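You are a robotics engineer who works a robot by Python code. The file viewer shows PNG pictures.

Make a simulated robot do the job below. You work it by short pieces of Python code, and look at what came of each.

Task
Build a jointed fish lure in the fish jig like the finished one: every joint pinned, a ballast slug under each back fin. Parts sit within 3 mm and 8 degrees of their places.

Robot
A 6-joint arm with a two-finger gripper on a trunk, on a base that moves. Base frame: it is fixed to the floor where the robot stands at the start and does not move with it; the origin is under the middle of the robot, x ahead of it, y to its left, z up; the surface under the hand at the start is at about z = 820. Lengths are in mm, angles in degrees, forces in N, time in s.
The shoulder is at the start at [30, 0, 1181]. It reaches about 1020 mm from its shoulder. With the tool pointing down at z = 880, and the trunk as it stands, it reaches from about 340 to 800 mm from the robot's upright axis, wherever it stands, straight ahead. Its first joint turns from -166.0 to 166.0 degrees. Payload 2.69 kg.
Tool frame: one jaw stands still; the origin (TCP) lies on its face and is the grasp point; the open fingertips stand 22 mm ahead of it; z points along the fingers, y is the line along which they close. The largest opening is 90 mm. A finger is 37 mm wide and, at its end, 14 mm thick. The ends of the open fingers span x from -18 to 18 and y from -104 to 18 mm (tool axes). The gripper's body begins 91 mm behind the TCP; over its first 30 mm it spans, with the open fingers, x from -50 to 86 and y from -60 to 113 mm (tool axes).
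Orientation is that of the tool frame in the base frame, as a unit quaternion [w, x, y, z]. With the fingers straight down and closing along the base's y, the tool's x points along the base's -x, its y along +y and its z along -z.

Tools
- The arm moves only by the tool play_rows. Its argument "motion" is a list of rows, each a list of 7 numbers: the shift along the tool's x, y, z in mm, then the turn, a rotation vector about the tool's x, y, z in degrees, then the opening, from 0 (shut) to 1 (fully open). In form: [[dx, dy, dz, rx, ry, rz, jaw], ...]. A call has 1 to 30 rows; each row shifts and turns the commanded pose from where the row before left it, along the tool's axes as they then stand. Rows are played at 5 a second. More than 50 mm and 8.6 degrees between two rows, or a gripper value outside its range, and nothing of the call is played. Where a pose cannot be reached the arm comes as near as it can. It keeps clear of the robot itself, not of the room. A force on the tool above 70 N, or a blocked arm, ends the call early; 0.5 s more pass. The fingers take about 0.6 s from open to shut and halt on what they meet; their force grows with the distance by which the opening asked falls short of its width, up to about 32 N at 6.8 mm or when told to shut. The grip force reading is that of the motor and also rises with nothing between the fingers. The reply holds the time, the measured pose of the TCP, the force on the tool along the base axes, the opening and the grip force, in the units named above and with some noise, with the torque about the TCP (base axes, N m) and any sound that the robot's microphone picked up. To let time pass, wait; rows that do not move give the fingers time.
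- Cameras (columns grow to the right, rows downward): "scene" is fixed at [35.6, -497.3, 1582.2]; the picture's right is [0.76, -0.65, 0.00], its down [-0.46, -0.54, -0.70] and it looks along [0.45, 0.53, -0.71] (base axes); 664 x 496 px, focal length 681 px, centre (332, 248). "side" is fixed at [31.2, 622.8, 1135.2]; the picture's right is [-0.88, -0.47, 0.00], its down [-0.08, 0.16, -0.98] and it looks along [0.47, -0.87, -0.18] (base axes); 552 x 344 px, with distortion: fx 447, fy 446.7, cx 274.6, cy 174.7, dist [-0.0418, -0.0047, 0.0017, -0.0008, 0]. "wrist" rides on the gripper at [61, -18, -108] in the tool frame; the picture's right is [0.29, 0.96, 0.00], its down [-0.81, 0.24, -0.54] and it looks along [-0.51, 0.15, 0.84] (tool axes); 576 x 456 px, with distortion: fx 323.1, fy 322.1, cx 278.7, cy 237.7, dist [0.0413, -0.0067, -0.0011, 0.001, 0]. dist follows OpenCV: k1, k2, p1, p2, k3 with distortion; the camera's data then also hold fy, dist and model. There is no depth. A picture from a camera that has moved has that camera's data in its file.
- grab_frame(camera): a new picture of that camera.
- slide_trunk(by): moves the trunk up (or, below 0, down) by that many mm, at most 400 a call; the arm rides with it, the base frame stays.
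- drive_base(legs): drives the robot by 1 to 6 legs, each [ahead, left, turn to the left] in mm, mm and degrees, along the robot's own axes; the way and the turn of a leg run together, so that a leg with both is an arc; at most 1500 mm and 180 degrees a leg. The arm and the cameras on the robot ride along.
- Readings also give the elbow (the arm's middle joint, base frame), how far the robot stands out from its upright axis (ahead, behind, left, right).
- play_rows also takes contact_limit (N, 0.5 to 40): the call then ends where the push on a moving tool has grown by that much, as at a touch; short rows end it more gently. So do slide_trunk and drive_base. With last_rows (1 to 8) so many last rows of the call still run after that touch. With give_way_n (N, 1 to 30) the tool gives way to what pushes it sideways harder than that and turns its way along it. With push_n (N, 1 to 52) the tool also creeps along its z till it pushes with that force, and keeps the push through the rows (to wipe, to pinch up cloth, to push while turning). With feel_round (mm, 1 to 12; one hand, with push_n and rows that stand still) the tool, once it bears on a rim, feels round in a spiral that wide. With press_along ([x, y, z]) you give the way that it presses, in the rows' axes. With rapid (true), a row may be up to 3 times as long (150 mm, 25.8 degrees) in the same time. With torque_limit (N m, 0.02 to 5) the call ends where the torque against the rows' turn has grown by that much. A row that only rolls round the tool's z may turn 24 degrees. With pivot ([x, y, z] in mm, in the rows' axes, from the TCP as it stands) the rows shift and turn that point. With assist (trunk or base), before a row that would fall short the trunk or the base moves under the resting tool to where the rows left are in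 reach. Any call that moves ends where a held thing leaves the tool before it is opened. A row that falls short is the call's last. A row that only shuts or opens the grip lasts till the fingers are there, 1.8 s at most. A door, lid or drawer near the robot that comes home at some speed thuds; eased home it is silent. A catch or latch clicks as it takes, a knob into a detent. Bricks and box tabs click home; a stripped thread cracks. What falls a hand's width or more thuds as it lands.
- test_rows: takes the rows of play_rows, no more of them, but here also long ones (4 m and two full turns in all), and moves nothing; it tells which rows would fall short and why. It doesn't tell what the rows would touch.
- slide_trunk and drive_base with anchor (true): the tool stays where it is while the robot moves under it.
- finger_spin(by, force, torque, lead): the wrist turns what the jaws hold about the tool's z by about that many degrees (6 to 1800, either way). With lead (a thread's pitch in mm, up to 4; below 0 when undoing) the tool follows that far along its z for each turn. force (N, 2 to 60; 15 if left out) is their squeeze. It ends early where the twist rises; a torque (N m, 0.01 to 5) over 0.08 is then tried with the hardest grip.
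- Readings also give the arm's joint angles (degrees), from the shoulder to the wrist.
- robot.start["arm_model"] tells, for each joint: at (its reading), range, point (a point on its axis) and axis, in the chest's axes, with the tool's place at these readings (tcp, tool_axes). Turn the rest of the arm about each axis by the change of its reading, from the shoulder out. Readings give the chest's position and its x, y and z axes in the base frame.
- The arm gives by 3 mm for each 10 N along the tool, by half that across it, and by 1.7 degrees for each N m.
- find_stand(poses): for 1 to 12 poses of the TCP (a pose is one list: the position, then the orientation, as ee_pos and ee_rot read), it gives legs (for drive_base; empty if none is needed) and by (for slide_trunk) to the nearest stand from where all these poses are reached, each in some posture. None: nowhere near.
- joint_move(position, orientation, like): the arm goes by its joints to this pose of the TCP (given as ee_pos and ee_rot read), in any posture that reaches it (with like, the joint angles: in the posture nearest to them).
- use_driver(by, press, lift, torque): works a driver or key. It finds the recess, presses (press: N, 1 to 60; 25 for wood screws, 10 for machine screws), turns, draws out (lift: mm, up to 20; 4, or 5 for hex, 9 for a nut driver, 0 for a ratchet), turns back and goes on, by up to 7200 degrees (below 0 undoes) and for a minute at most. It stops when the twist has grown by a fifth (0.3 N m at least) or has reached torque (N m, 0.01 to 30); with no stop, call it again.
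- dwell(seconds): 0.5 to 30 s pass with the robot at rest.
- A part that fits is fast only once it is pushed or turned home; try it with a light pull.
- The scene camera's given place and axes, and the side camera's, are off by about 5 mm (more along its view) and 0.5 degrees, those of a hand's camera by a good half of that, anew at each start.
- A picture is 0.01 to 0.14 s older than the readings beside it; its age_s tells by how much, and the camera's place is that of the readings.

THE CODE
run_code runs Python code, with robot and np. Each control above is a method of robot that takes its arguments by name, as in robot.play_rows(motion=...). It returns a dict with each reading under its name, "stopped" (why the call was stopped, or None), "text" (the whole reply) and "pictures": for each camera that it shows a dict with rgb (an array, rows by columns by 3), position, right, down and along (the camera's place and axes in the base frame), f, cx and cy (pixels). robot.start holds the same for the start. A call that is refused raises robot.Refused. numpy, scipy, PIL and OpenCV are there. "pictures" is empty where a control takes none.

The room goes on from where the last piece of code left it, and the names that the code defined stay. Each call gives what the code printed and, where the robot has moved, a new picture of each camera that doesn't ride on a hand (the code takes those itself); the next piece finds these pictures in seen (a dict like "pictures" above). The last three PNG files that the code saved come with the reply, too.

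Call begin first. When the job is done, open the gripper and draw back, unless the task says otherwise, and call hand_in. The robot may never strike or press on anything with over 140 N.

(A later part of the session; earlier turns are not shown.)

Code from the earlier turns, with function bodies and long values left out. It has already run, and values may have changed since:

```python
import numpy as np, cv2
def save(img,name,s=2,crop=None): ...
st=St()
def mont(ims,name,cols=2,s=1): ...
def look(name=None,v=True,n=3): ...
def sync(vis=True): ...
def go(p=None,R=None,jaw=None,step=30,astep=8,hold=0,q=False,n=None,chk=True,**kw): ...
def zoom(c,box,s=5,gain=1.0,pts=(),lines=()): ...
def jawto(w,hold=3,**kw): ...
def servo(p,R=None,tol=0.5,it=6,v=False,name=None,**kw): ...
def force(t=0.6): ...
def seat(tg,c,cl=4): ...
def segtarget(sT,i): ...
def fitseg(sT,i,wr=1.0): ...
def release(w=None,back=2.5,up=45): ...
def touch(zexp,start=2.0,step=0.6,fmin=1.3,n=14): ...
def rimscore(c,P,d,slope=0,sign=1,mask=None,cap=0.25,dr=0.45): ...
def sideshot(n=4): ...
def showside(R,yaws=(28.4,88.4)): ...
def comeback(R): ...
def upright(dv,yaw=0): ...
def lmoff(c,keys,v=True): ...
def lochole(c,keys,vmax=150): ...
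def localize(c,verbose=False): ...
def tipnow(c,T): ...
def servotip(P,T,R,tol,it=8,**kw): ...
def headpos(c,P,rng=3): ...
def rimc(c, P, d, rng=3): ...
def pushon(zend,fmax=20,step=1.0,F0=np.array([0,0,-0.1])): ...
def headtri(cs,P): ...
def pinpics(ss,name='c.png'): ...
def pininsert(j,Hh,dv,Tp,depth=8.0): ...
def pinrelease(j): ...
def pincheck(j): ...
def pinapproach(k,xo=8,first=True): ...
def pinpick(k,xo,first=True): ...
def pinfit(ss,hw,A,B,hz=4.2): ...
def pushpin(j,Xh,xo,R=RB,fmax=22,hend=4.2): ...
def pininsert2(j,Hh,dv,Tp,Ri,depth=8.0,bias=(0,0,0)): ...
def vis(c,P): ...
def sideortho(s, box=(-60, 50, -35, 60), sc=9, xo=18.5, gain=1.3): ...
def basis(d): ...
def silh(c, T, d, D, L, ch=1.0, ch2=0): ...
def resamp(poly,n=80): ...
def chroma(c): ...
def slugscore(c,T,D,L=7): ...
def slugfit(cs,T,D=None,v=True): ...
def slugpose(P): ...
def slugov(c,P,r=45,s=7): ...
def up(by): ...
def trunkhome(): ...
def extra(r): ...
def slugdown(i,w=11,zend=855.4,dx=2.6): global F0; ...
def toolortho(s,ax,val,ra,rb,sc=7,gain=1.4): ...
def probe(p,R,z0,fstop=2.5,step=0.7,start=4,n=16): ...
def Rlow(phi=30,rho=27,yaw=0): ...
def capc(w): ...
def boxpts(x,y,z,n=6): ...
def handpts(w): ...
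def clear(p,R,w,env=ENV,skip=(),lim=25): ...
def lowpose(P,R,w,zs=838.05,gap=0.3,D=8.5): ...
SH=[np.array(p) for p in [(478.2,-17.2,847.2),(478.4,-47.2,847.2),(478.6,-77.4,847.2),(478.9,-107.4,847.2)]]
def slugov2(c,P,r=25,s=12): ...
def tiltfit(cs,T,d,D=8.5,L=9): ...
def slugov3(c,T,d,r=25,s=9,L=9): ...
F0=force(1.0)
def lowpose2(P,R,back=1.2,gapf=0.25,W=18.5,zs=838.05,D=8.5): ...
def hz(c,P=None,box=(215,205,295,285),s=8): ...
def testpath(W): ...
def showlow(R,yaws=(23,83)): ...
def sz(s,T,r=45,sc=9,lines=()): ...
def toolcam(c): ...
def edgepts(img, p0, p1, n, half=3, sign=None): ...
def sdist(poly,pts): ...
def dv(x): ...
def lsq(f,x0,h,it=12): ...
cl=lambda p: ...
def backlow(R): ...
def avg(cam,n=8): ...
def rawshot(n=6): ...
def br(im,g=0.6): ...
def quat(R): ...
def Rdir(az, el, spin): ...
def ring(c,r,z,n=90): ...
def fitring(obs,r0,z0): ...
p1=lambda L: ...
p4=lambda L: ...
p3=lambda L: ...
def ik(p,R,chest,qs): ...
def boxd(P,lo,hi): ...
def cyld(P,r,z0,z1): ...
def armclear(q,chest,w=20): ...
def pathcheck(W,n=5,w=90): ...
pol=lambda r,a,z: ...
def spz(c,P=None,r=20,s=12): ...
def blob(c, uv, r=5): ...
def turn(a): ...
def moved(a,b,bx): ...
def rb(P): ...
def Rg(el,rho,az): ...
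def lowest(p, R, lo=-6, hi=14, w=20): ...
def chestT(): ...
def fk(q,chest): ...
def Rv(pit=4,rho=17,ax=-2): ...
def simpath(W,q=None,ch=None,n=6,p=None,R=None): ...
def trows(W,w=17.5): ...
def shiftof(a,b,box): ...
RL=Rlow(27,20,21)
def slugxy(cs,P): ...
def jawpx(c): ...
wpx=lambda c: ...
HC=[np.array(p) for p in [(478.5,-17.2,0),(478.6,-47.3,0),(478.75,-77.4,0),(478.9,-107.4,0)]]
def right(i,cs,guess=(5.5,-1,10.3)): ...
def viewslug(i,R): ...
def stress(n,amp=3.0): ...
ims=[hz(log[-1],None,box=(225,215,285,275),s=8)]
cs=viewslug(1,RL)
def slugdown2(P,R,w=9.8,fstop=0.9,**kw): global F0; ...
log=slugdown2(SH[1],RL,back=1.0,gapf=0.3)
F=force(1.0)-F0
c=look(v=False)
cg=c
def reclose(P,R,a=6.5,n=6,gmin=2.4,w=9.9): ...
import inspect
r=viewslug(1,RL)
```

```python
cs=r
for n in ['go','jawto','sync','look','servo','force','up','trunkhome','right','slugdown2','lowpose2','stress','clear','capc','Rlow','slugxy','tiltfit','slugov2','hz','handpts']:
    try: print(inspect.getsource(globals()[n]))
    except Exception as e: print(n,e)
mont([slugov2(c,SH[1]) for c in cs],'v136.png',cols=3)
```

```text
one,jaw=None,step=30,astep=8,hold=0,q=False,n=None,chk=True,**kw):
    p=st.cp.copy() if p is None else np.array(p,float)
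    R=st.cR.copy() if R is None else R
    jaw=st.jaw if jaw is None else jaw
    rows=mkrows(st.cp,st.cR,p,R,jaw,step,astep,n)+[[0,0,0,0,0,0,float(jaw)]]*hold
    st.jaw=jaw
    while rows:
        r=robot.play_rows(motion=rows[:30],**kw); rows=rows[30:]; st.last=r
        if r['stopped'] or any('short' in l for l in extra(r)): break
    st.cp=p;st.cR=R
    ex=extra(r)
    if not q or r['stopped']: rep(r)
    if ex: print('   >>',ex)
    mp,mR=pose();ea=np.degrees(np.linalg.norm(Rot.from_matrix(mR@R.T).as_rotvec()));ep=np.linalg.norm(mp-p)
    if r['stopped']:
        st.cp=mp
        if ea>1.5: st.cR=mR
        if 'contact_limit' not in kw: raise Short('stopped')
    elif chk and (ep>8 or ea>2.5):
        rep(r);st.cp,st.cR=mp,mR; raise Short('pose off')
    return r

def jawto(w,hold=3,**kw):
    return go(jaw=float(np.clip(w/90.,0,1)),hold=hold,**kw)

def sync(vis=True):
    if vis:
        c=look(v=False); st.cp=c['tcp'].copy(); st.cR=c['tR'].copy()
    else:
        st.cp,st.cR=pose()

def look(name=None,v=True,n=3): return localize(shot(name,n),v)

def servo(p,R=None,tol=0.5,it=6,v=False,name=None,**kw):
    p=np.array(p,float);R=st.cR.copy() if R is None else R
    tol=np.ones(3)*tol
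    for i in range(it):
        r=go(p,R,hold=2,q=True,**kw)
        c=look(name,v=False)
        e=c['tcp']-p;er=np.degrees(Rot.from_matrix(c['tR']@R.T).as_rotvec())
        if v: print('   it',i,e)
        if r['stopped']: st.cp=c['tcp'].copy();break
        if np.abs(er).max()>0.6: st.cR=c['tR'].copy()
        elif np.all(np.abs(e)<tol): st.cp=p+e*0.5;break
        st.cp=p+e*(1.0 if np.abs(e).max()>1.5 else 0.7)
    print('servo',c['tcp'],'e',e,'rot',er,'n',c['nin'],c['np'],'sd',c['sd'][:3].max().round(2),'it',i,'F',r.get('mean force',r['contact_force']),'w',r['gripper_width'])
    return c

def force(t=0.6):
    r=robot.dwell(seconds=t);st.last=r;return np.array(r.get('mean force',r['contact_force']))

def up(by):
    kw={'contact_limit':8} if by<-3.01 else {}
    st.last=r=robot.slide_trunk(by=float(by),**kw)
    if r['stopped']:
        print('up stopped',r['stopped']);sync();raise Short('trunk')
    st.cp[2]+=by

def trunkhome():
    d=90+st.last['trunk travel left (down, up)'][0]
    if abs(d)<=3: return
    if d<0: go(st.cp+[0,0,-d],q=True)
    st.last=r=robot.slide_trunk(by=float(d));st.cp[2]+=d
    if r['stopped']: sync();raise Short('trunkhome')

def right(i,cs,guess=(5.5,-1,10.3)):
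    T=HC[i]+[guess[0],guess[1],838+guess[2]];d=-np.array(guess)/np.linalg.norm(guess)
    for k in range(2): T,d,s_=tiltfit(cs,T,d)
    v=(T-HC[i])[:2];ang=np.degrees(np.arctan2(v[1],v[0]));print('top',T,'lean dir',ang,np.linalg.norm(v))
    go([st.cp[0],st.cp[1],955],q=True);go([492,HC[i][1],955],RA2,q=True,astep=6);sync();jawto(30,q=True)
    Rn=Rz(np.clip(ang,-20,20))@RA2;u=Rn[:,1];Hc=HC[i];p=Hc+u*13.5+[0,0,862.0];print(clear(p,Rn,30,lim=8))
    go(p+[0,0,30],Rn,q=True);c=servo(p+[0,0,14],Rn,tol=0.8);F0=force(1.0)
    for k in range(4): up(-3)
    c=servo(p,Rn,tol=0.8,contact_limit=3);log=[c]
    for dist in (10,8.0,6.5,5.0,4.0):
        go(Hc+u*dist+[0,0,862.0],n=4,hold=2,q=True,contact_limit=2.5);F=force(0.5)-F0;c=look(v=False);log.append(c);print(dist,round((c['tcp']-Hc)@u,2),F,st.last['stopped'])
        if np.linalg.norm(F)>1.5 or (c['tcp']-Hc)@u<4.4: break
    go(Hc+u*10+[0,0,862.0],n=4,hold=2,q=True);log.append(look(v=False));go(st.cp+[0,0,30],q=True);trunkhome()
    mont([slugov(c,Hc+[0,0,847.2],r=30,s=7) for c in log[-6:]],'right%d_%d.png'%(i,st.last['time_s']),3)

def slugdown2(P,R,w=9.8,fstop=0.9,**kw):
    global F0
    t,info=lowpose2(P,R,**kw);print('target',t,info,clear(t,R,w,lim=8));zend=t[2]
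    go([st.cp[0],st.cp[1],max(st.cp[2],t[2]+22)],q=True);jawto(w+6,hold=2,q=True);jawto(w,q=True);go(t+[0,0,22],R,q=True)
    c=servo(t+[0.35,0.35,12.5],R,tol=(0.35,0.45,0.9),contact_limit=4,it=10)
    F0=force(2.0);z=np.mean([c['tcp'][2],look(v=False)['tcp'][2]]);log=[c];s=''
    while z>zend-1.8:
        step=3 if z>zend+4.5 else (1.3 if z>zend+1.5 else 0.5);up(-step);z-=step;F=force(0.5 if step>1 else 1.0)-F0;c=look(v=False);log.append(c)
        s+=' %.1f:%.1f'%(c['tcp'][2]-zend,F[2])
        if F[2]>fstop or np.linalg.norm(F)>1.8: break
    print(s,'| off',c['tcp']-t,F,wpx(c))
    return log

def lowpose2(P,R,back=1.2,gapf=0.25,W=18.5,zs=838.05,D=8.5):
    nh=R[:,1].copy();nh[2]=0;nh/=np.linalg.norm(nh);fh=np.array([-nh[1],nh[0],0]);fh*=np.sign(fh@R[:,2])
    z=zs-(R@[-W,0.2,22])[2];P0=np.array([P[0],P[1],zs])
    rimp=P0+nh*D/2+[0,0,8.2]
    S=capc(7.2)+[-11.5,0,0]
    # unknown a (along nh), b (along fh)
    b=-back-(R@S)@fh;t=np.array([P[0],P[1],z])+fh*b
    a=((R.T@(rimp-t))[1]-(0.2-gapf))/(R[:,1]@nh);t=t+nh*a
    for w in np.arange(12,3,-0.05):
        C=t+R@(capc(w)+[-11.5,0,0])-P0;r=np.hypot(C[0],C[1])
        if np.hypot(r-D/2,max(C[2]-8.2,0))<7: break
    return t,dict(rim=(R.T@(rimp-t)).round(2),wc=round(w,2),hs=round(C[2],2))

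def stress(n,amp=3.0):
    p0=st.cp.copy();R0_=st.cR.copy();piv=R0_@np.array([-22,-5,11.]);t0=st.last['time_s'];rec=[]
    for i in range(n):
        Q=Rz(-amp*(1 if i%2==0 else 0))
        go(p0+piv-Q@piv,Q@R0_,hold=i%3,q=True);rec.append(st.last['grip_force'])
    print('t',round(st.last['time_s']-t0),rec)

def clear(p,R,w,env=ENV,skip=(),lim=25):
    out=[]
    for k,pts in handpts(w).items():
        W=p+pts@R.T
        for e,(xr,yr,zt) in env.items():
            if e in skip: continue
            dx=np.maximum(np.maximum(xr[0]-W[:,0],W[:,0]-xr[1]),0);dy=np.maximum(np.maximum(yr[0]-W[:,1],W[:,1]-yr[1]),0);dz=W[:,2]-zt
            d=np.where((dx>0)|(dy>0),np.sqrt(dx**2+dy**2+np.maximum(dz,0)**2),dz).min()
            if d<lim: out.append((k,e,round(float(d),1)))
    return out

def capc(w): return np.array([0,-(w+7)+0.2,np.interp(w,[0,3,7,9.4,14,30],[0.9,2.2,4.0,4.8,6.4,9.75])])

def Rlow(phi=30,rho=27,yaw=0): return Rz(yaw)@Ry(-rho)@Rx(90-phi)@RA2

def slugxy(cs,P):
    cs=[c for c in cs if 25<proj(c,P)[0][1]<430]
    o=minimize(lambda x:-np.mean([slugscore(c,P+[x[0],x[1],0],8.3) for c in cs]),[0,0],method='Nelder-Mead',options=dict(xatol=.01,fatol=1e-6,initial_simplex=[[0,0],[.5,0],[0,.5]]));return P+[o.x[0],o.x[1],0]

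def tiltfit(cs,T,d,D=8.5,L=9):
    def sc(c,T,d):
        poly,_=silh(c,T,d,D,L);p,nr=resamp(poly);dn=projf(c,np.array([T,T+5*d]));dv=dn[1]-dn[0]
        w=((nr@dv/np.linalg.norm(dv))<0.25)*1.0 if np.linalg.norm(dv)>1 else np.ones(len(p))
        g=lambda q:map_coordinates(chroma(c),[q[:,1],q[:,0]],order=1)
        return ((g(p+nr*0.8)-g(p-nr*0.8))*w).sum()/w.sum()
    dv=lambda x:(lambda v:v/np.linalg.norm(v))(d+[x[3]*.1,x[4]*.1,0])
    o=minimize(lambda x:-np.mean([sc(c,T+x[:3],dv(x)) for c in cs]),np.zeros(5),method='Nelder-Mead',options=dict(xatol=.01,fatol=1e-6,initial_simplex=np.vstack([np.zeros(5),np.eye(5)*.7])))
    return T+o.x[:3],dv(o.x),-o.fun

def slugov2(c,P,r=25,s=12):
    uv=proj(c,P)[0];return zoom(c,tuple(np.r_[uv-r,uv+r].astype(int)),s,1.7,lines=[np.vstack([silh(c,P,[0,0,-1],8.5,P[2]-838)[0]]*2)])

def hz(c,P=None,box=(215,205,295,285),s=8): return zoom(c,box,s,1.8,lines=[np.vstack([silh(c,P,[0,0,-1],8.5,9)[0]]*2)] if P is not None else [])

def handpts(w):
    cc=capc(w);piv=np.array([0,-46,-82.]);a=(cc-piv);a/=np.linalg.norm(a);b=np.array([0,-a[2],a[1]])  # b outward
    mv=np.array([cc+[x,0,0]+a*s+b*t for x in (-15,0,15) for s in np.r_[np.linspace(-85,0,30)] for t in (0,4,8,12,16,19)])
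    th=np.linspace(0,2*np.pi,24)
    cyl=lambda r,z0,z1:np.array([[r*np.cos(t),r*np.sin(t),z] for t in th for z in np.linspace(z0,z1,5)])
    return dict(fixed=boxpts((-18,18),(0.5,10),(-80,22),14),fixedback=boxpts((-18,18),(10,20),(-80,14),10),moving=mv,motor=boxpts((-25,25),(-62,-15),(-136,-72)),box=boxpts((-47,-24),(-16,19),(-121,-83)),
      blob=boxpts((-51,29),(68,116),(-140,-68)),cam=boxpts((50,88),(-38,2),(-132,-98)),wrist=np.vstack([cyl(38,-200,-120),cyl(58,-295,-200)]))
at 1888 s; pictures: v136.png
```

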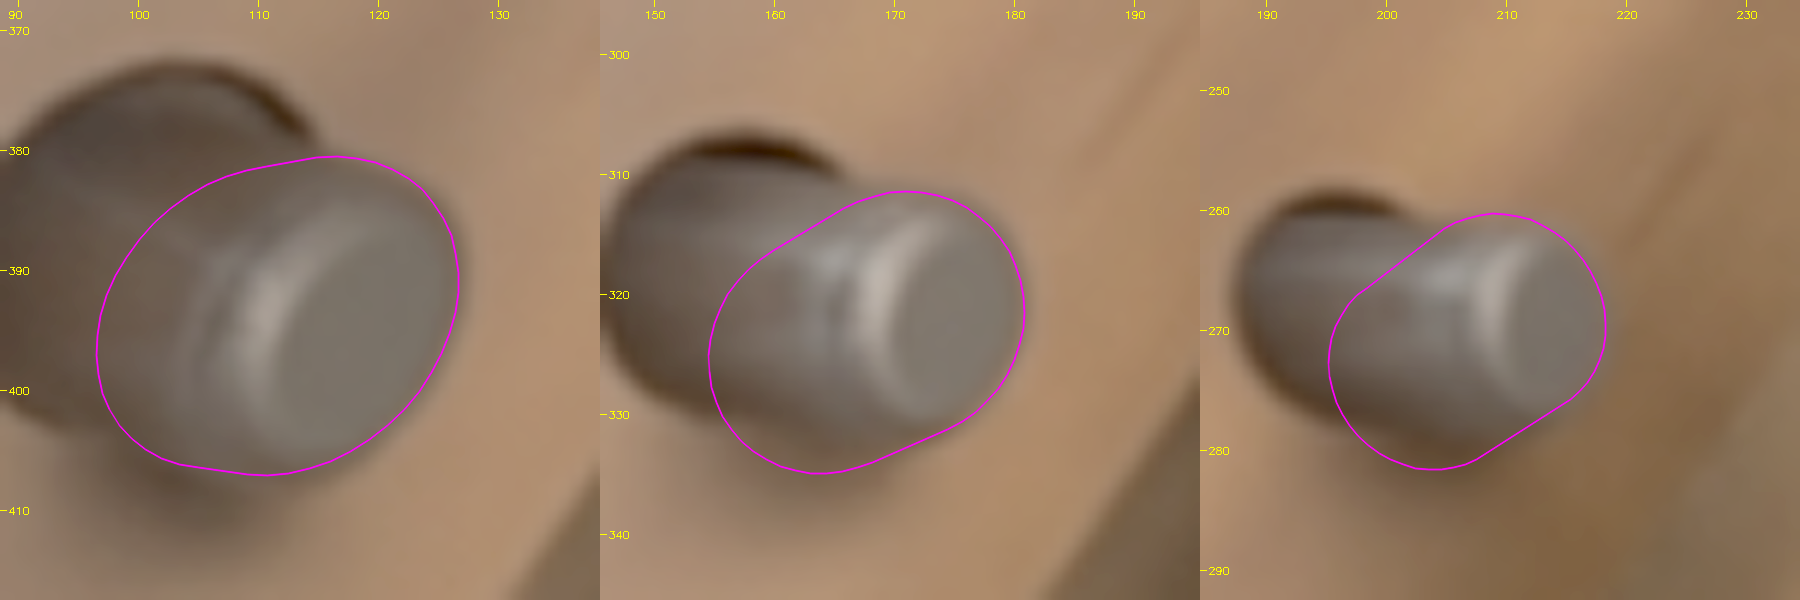

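```python
right(1,cs)
SH[1]=HC[1]+[0,0,847.2] if len(HC[1])==3 else np.r_[HC[1],847.2]
cs=viewslug(1,RL)
mont([slugov2(c,SH[1]) for c in cs],'v137.png',cols=3)
print(HC, RL.round(3))
```

```text
top [483.48 -47.81 847.98] lean dir -5.934234148523239 4.903751240416427
[('fixed', 'strip', 2.0)]
servo [492.62 -49.04 876.46] e [ 0.6  -0.34  0.46] rot [-0.4   0.08  0.08] n 10 14 sd 0.19 it 2 F [-0.22, 0.41, 0.28] w 29.9
servo [491.7  -49.05 861.68] e [-0.33 -0.35 -0.32] rot [-0.45  0.04  0.13] n 2 5 sd 0.45 it 0 F [0.13, 0.06, -0.09] w 29.9
10 9.88 [-0.08  0.21 -0.16] None
8.0 8.98 [ 0.29  0.12 -0.35] None
6.5 6.64 [ 0.53 -0.06 -0.58] None
5.0 4.14 [ 0.32  0.1  -0.31] None
servo [485.62  22.58 896.4 ] e [ 0.62 -0.12  1.4 ] rot [ 0.36 -0.08  0.17] n 143 189 sd 0.18 it 0 F [0.18, 0.36, -0.24] w 34.8
servo [484.9   -7.58 892.75] e [-0.1  -0.28  0.75] rot [ 0.32 -0.09  0.14] n 153 177 sd 0.14 it 0 F [-0.28, -0.31, 0.03] w 34.8
servo [485.04 -39.83 892.01] e [ 0.04 -0.53  0.01] rot [ 0.34 -0.08  0.14] n 139 152 sd 0.15 it 0 F [0.09, -0.55, -0.07] w 34.8
slug [478.29 -48.08 847.2 ]
[array([478.5, -17.2,   0. ]), array([478.6, -47.3,   0. ]), array([478.75, -77.4 ,   0.  ]), array([ 478.9, -107.4,    0. ])] [[-0.45  0.88 -0.17]
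 [ 0.32  0.34  0.89]
 [ 0.84  0.34 -0.43]]
at 1922 s; pictures: scene, side, right1_1912.png, v137.png
```

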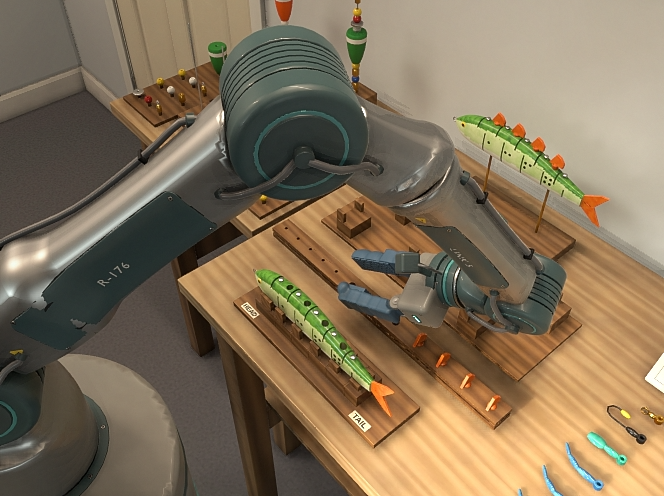

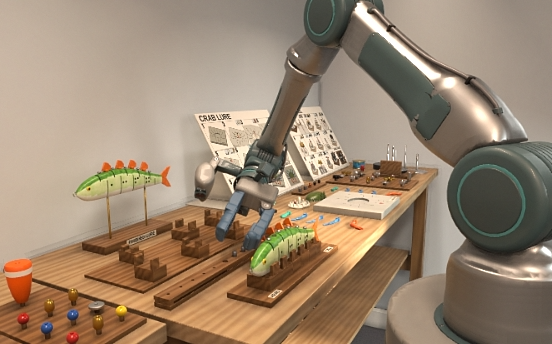

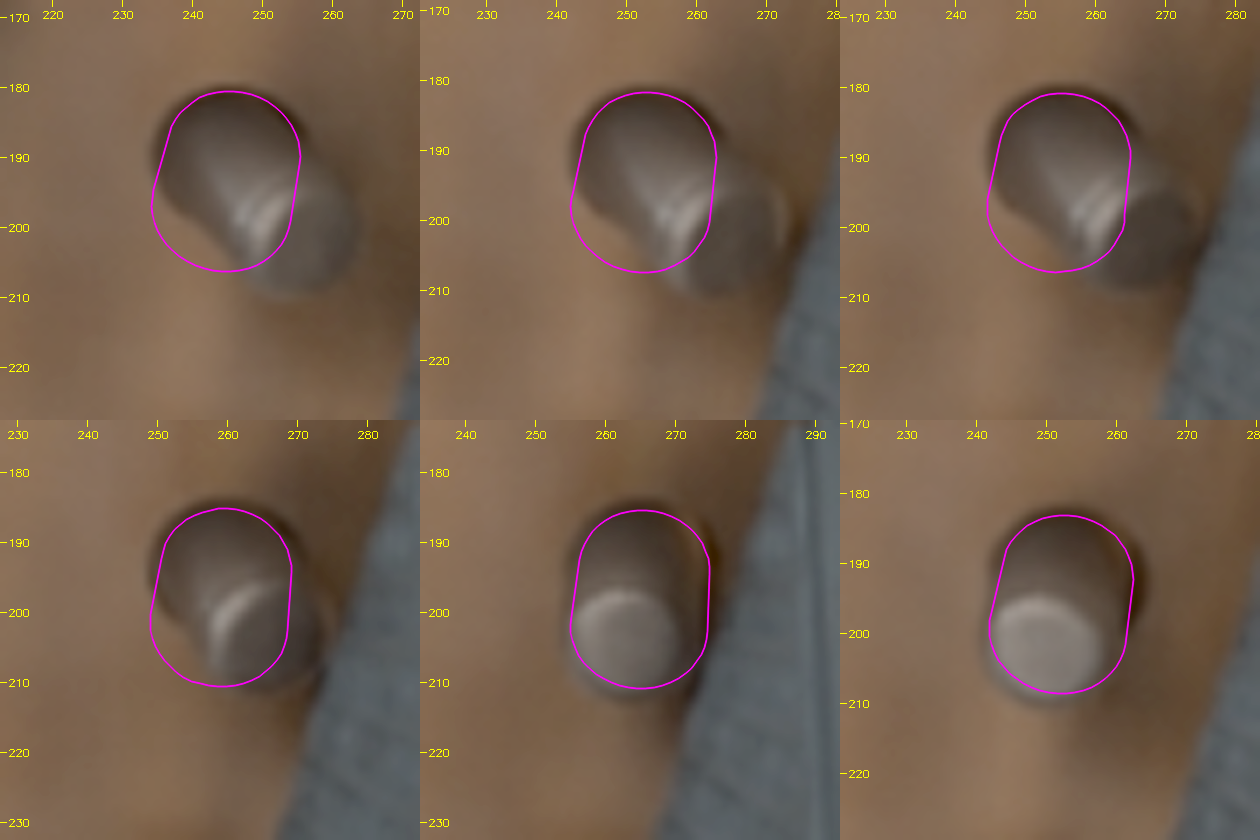

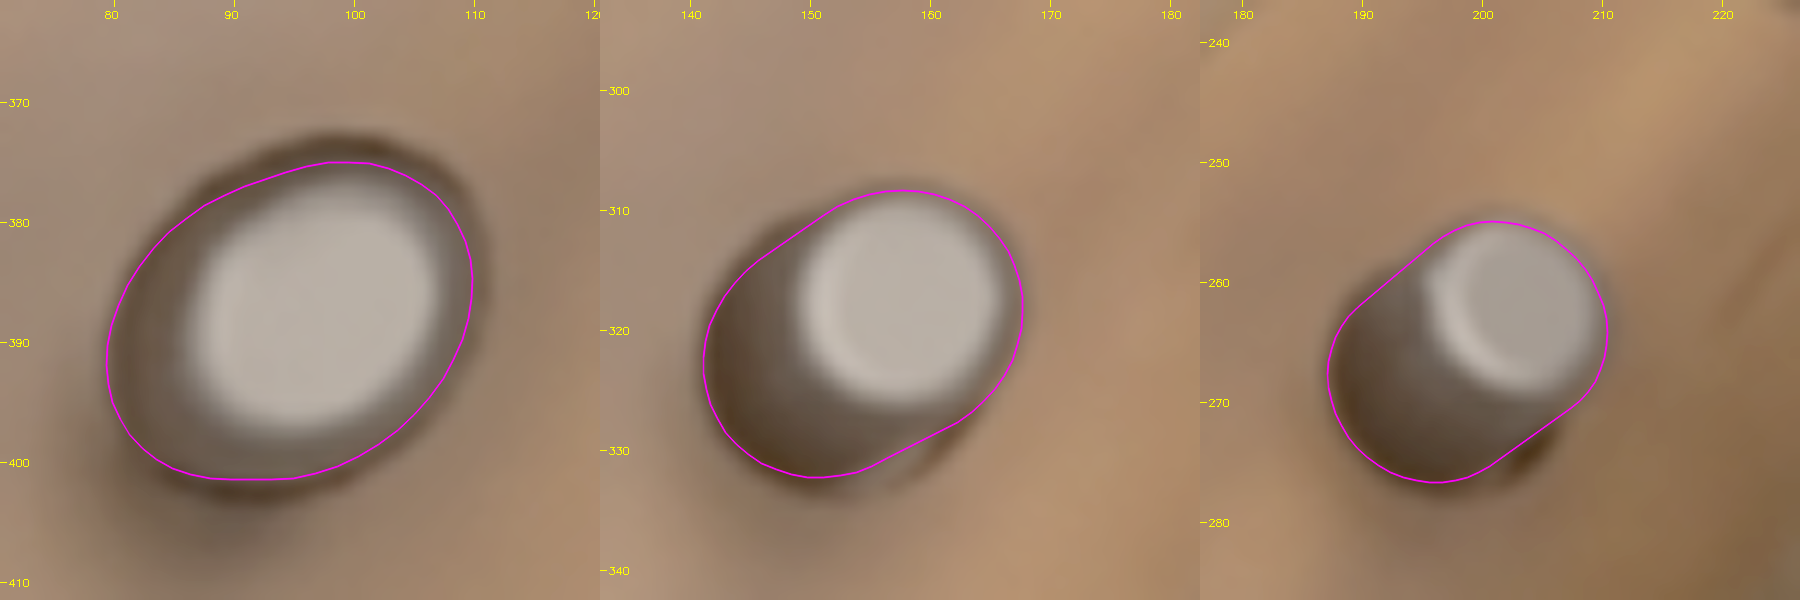

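```python
import time
for yaw in (15,18,21):
    R_=Rlow(27,21,yaw);t,info=lowpose2(SH[1],R_,back=1.0,gapf=.3);print(yaw,t,info,clear(t-[0,0,0.8],R_,8.6,lim=9))
RM=Rlow(27,21,18)
log=slugdown2(SH[1],RM,w=8.7,back=1.0,gapf=.3,fstop=1.2)
print(st.last['gripper_width'])
mont([hz(c,SH[1]) for c in log[-4:]],'d138.png',cols=2)
```

```text
15 [476.25 -48.01 862.69] {'rim': array([-15.93,  -0.1 ,   7.45]), 'wc': np.float64(7.8), 'hs': np.float64(8.03)} [('fixed', 'strip', -0.3), ('fixedback', 'strip', 6.5), ('moving', 'strip', 0.6), ('box', 'fin0', -0.0), ('blob', 'cradlewall', 4.7)]
18 [476.25 -48.11 862.69] {'rim': array([-15.93,  -0.1 ,   7.45]), 'wc': np.float64(7.8), 'hs': np.float64(8.03)} [('fixed', 'strip', -0.3), ('fixedback', 'strip', 6.5), ('moving', 'strip', 0.3), ('box', 'fin0', 1.8), ('blob', 'cradlewall', 4.7)]
21 [476.25 -48.22 862.69] {'rim': array([-15.93,  -0.1 ,   7.45]), 'wc': np.float64(7.8), 'hs': np.float64(8.03)} [('fixed', 'strip', -0.3), ('fixedback', 'strip', 6.5), ('moving', 'strip', 0.1), ('motor', 'fin0', 7.1), ('box', 'fin0', 6.3), ('blob', 'cradlewall', 4.7)]
target [476.25 -48.11 862.69] {'rim': array([-15.93,  -0.1 ,   7.45]), 'wc': np.float64(7.8), 'hs': np.float64(8.03)} [('fixed', 'strip', 0.5), ('fixedback', 'strip', 7.3), ('moving', 'strip', 0.9), ('box', 'fin0', 2.0), ('blob', 'cradlewall', 5.5)]
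servo [476.61 -47.98 874.69] e [ 0.02 -0.22 -0.51] rot [0.34 0.05 0.15] n 105 135 sd 0.15 it 0 F [0.06, -0.09, 0.35] w 8.2
 9.2:-0.7 6.2:0.0 3.2:-0.4 1.8:0.2 0.8:-0.2 0.4:-0.2 0.1:0.2 -0.4:2.7 | off [ 0.14 -0.22 -0.4 ] [-0.95  1.3   2.68] 8.33
8.2
at 1938 s; pictures: scene, side, d138.png
```

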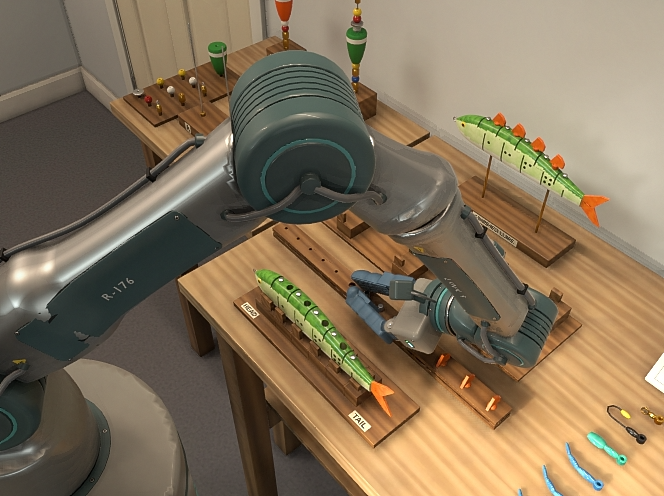

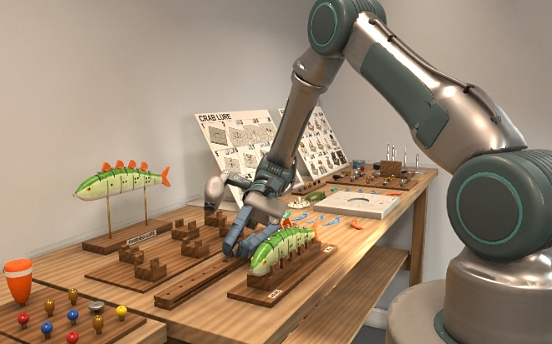

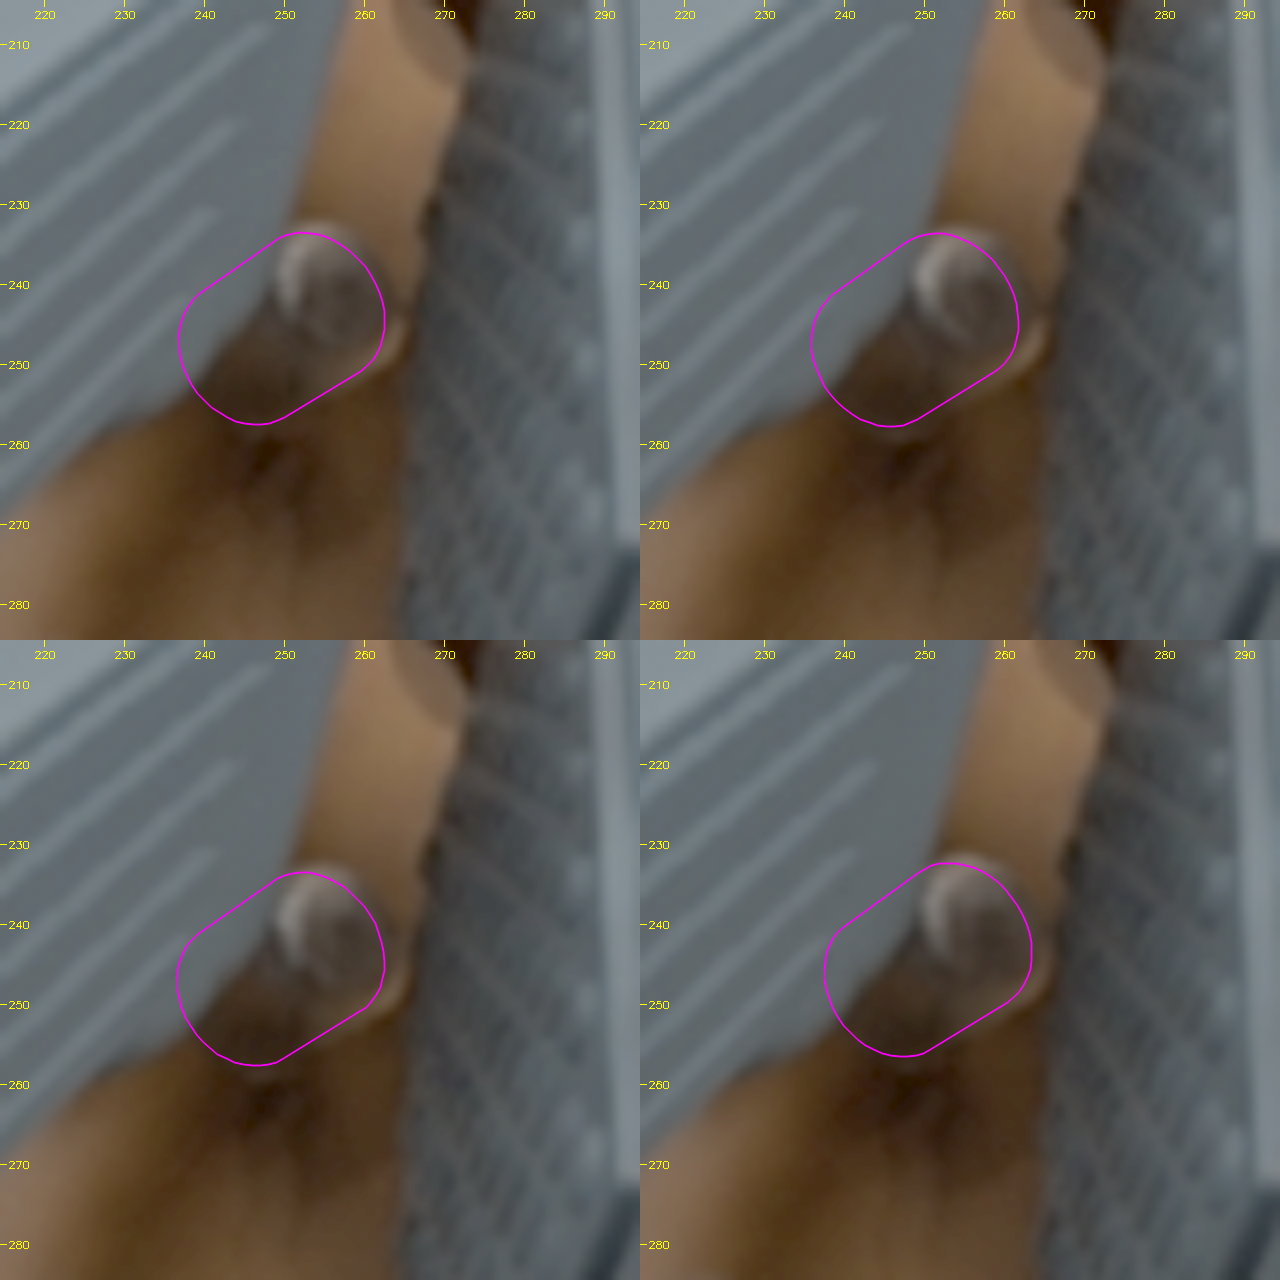

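```python
F=force(2.0)-F0;print(F,[ (k,v) for k,v in st.last.items() if 'torque' in k])
cc=[look(v=False) for k in range(3)];print(np.mean([c['tcp'] for c in cc],0))
up(-0.5);F=force(2.0)-F0;print(F,[ (k,v) for k,v in st.last.items() if 'torque' in k],st.last['gripper_width'],st.last['grip_force'])
cc=[look(v=False) for k in range(3)];print(np.mean([c['tcp'] for c in cc],0))
print('corner',RM@[-18.5,0.2,22],'bar',RM@(capc(8.2)+[-11.5,0,0]))
save(hz(cc[-1],SH[1]),'d139.png',1)
```

```text
[-0.92  1.32  2.76] [('wrist_torque', [0.03, 0.04, -0.04])]
[476.37 -48.27 862.27]
[0.04 1.06 3.98] [('wrist_torque', [0.03, 0.0, -0.03])] 7.6 0.1
[476.24 -48.38 862.27]
corner [  5.74  13.64 -24.64] bar [ -8.74  -4.21 -16.81]
at 1943 s; pictures: scene, side, d139.png
```

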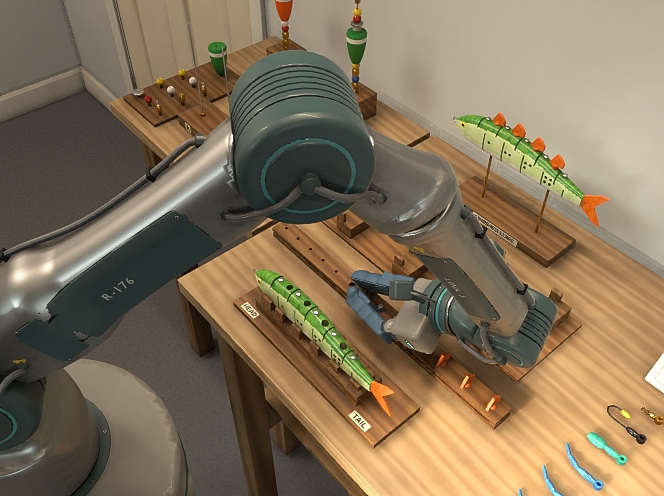

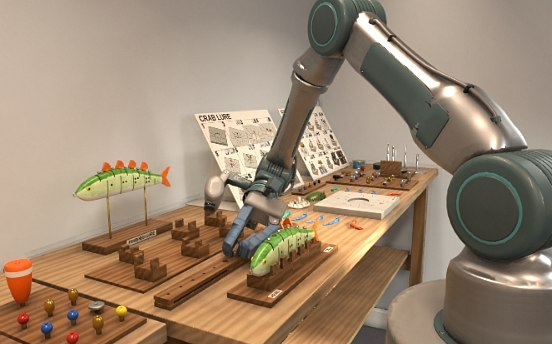

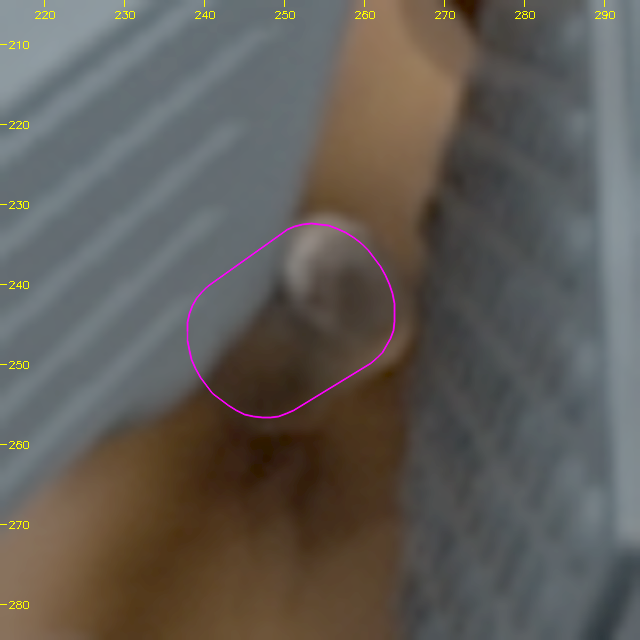

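```python
r=jawto(4.3,hold=1);c=look(v=False);print(c['tcp'],wpx(c),r['gripper_width'],r['grip_force'],r['stopped']);F=force(0.5)-F0;print(F,st.last['gripper_width'],st.last['grip_force'])
save(hz(c,SH[1]),'d140.png',1)
```

```text
t 1943.7 p [476.  -48.3 862.9] err [-0.6  -0.43  1.56] rerr [0.18 0.05 0.21] F [-0.7, 0.7, 3.4] w 6.5 g 12.2 stop None 
[475.72 -48.13 862.2 ] 6.95 6.5 12.2 None
[-0.65  1.    3.3 ] 6.5 12.1
at 1944 s; pictures: scene, side, d140.png
```

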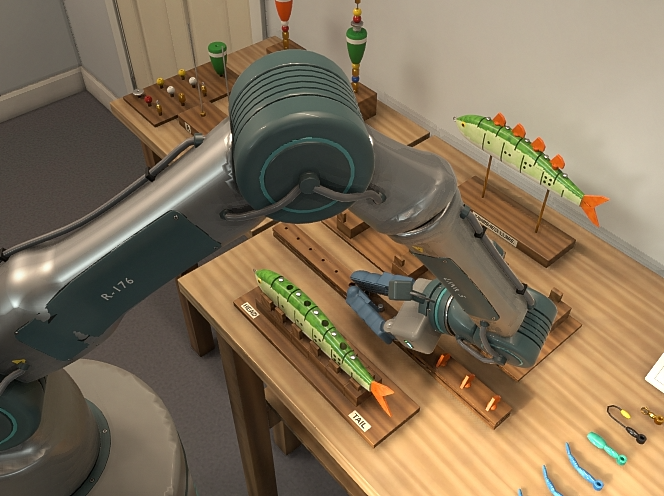

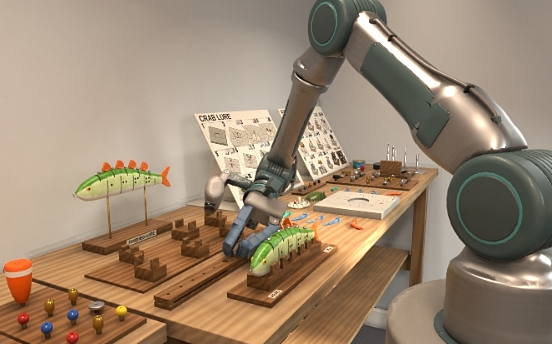

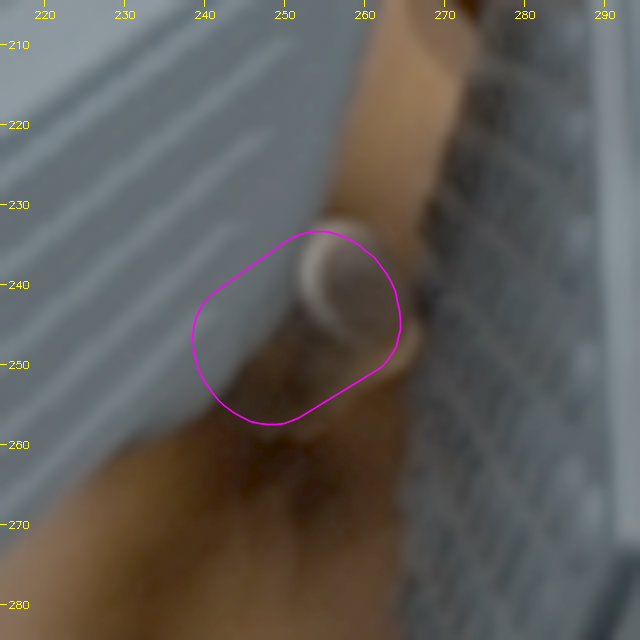

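```python
TP0=c['tcp'].copy();log=[]
for s in (3,4,4):
    up(s);c=look(v=False,n=2);log.append(c);print(c['tcp']-TP0,wpx(c),st.last['gripper_width'],st.last['grip_force'],st.last['contact_force'])
mont([hz(c) for c in log],'d141.png',cols=3)
```

```text
[ 1.33 -0.17  1.74] 6.98 6.5 12.2 [0.3, -0.1, 0.1]
[ 0.75 -0.29  5.68] 6.96 6.5 12.0 [0.4, -0.3, 0.2]
[ 0.66 -0.23  9.92] 6.98 6.5 12.1 [0.0, 0.3, -0.7]
at 1946 s; pictures: scene, side, d141.png
```

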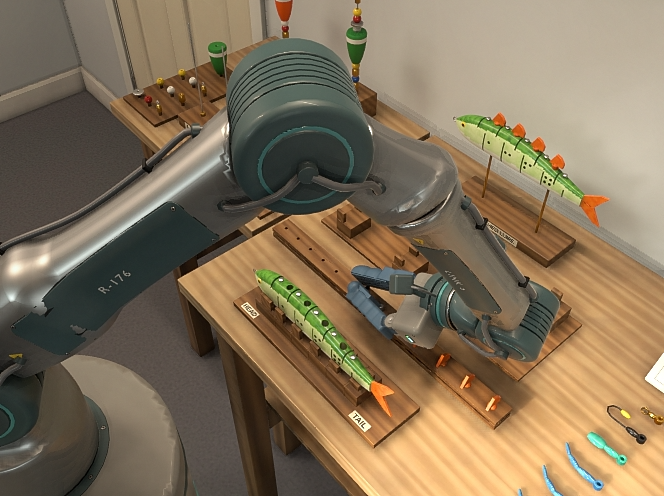

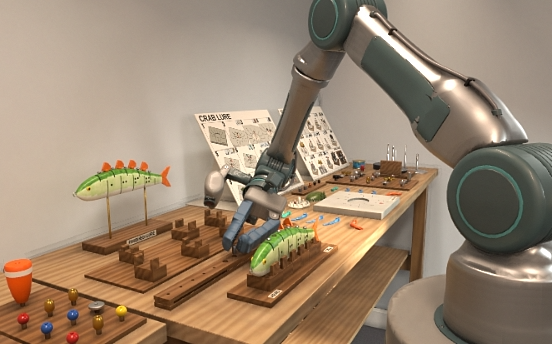

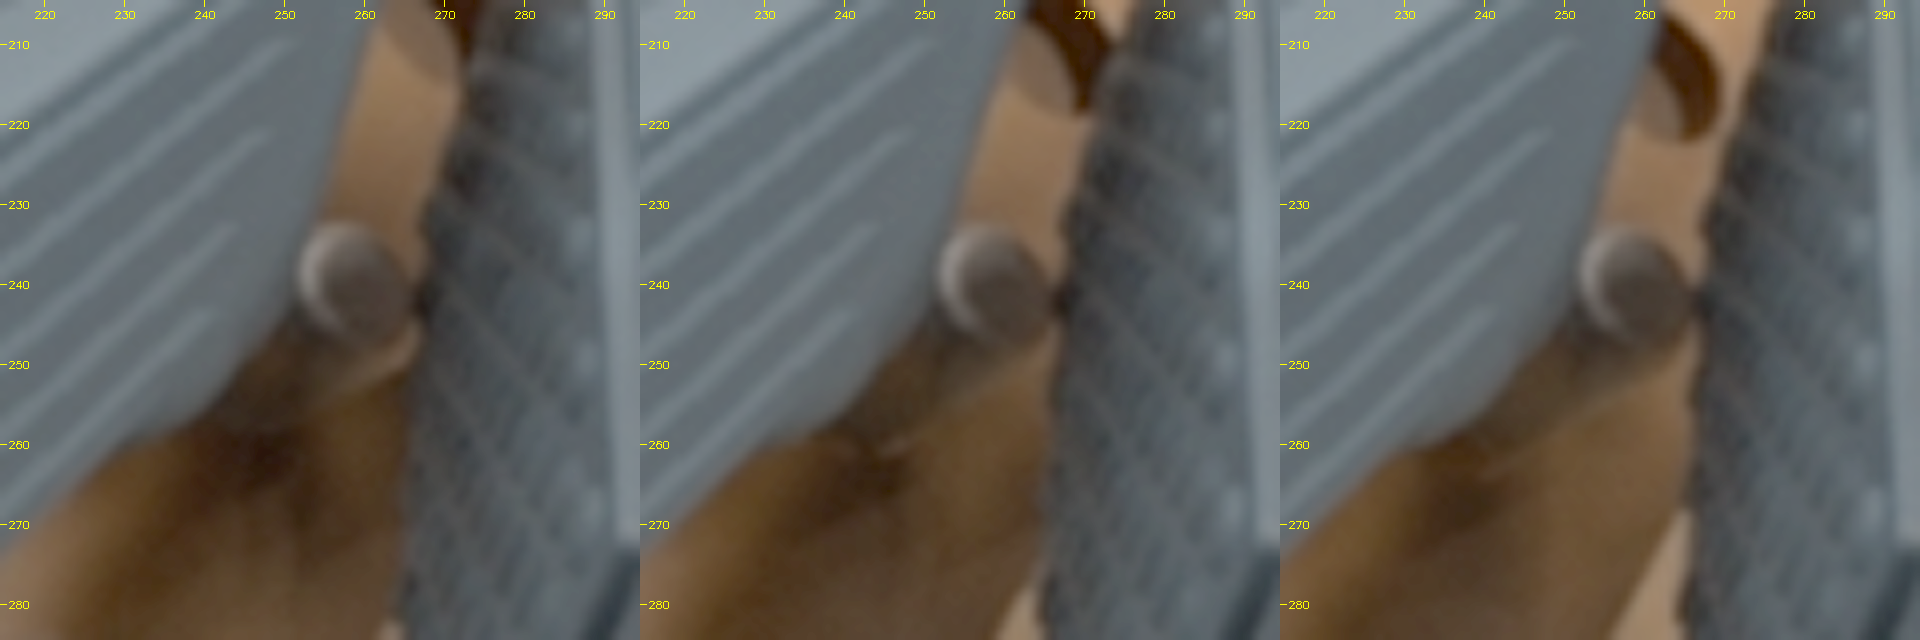

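```python
def setdown(zexp,fstop=0.7):
    global F0
    F0=force(1.0);c=look(v=False);z=c['tcp'][2];s='';log=[c]
    while z>zexp-2.2:
        step=1.5 if z>zexp+2.2 else 0.4
        up(-step);z-=step;F=force(0.6)-F0;c=look(v=False,n=2);log.append(c);z=0.5*z+0.5*c['tcp'][2];s+=' %.1f:%.1f'%(c['tcp'][2]-zexp,F[2])
        if F[2]>fstop: break
    print(s,F,st.last['gripper_width'],st.last['grip_force'],c['tcp']);return log
st.cp=c['tcp'].copy()
go(st.cp+[0,15.5,0.3],n=4,hold=1)
log=setdown(TP0[2]+7.0)
mont([hz(c) for c in (log[0],log[-2],log[-1])],'d142.png',cols=3)
```

```text
t 1947.5 p [478.5 -33.6 873. ] err [ 2.12 -0.73  0.58] rerr [ 0.09 -0.07  0.21] F [-0.5, 0.2, 0.1] w 6.5 g 11.9 stop None 
 1.8:-0.2 1.6:-0.2 1.1:-0.1 0.7:-0.1 0.4:-0.5 0.6:-0.1 -0.7:0.3 -1.0:-0.0 -0.9:-0.1 -1.3:3.2 [-0.6   0.83  3.21] 6.5 11.9 [476.37 -33.38 867.85]
at 1960 s; pictures: scene, side, d142.png
```

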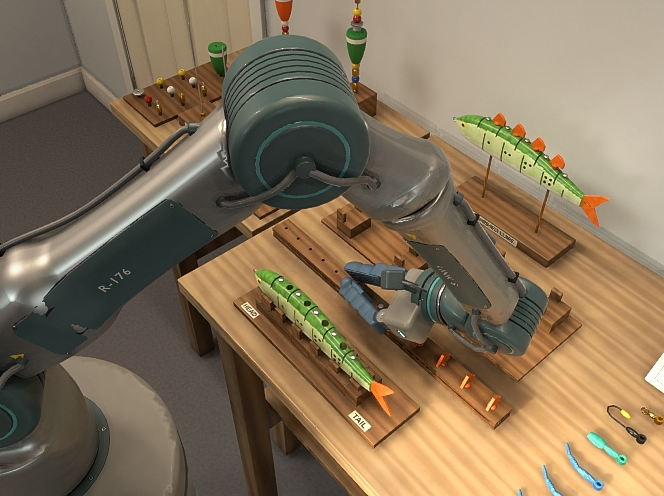

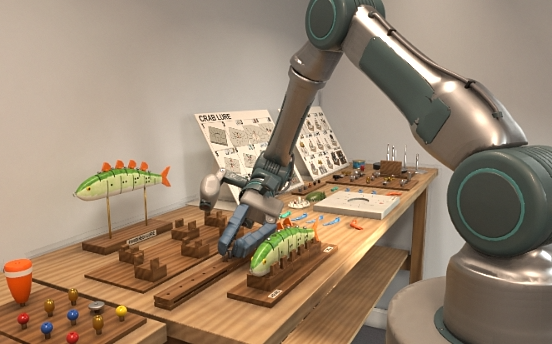

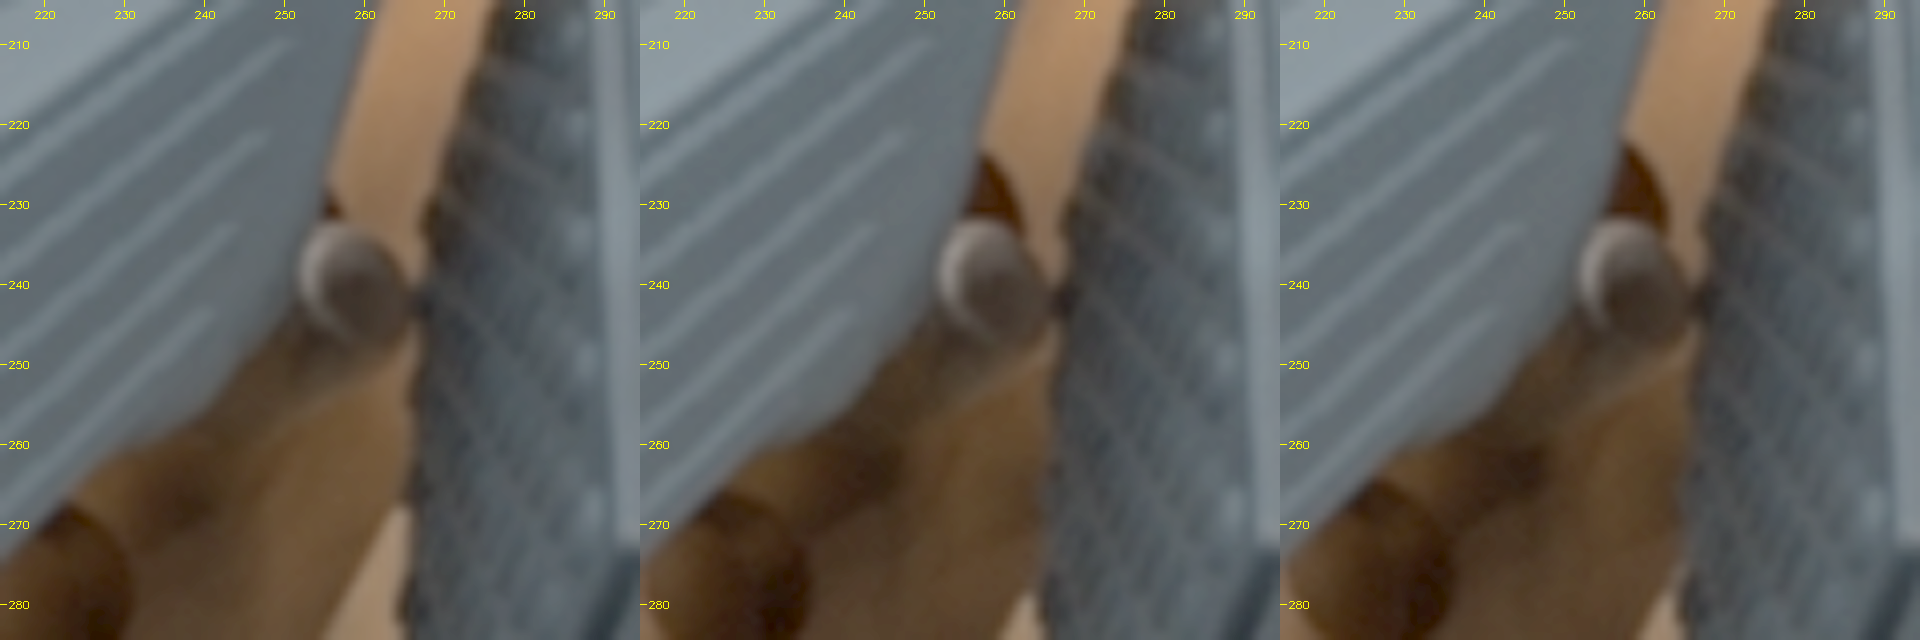

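```python
ZT=log[-1]['tcp'].copy();cH=log[-1]
r=jawto(10.3,hold=2);cc=[look(v=False) for k in range(3)];p=np.mean([c['tcp'] for c in cc],0);print(p-ZT,wpx(cc[-1]),force(0.6)-F0)
PS=np.array([SH[1][0]+ZT[0]-TP0[0],SH[1][1]+ZT[1]-TP0[1],847.2+5.7])
def hz2(c,P,L=14.8,box=(215,205,295,285),s=8): return zoom(c,box,s,2.0,lines=[np.vstack([silh(c,P,[0,0,-1],8.5,L)[0]]*2)])
mont([hz2(cH,PS),hz2(cc[-1],PS)],'d143.png',cols=2)
```

```text
t 1960.6 p [478.3 -33.7 868.6] err [ 1.92 -0.83  1.28] rerr [0.18 0.05 0.21] F [-0.2, 0.0, -0.4] w 10.4 g 0.1 stop None 
[ 0.22  0.41 -0.46] 9.55 [0.21 0.38 0.03]
at 1961 s; pictures: scene, side, d143.png
```

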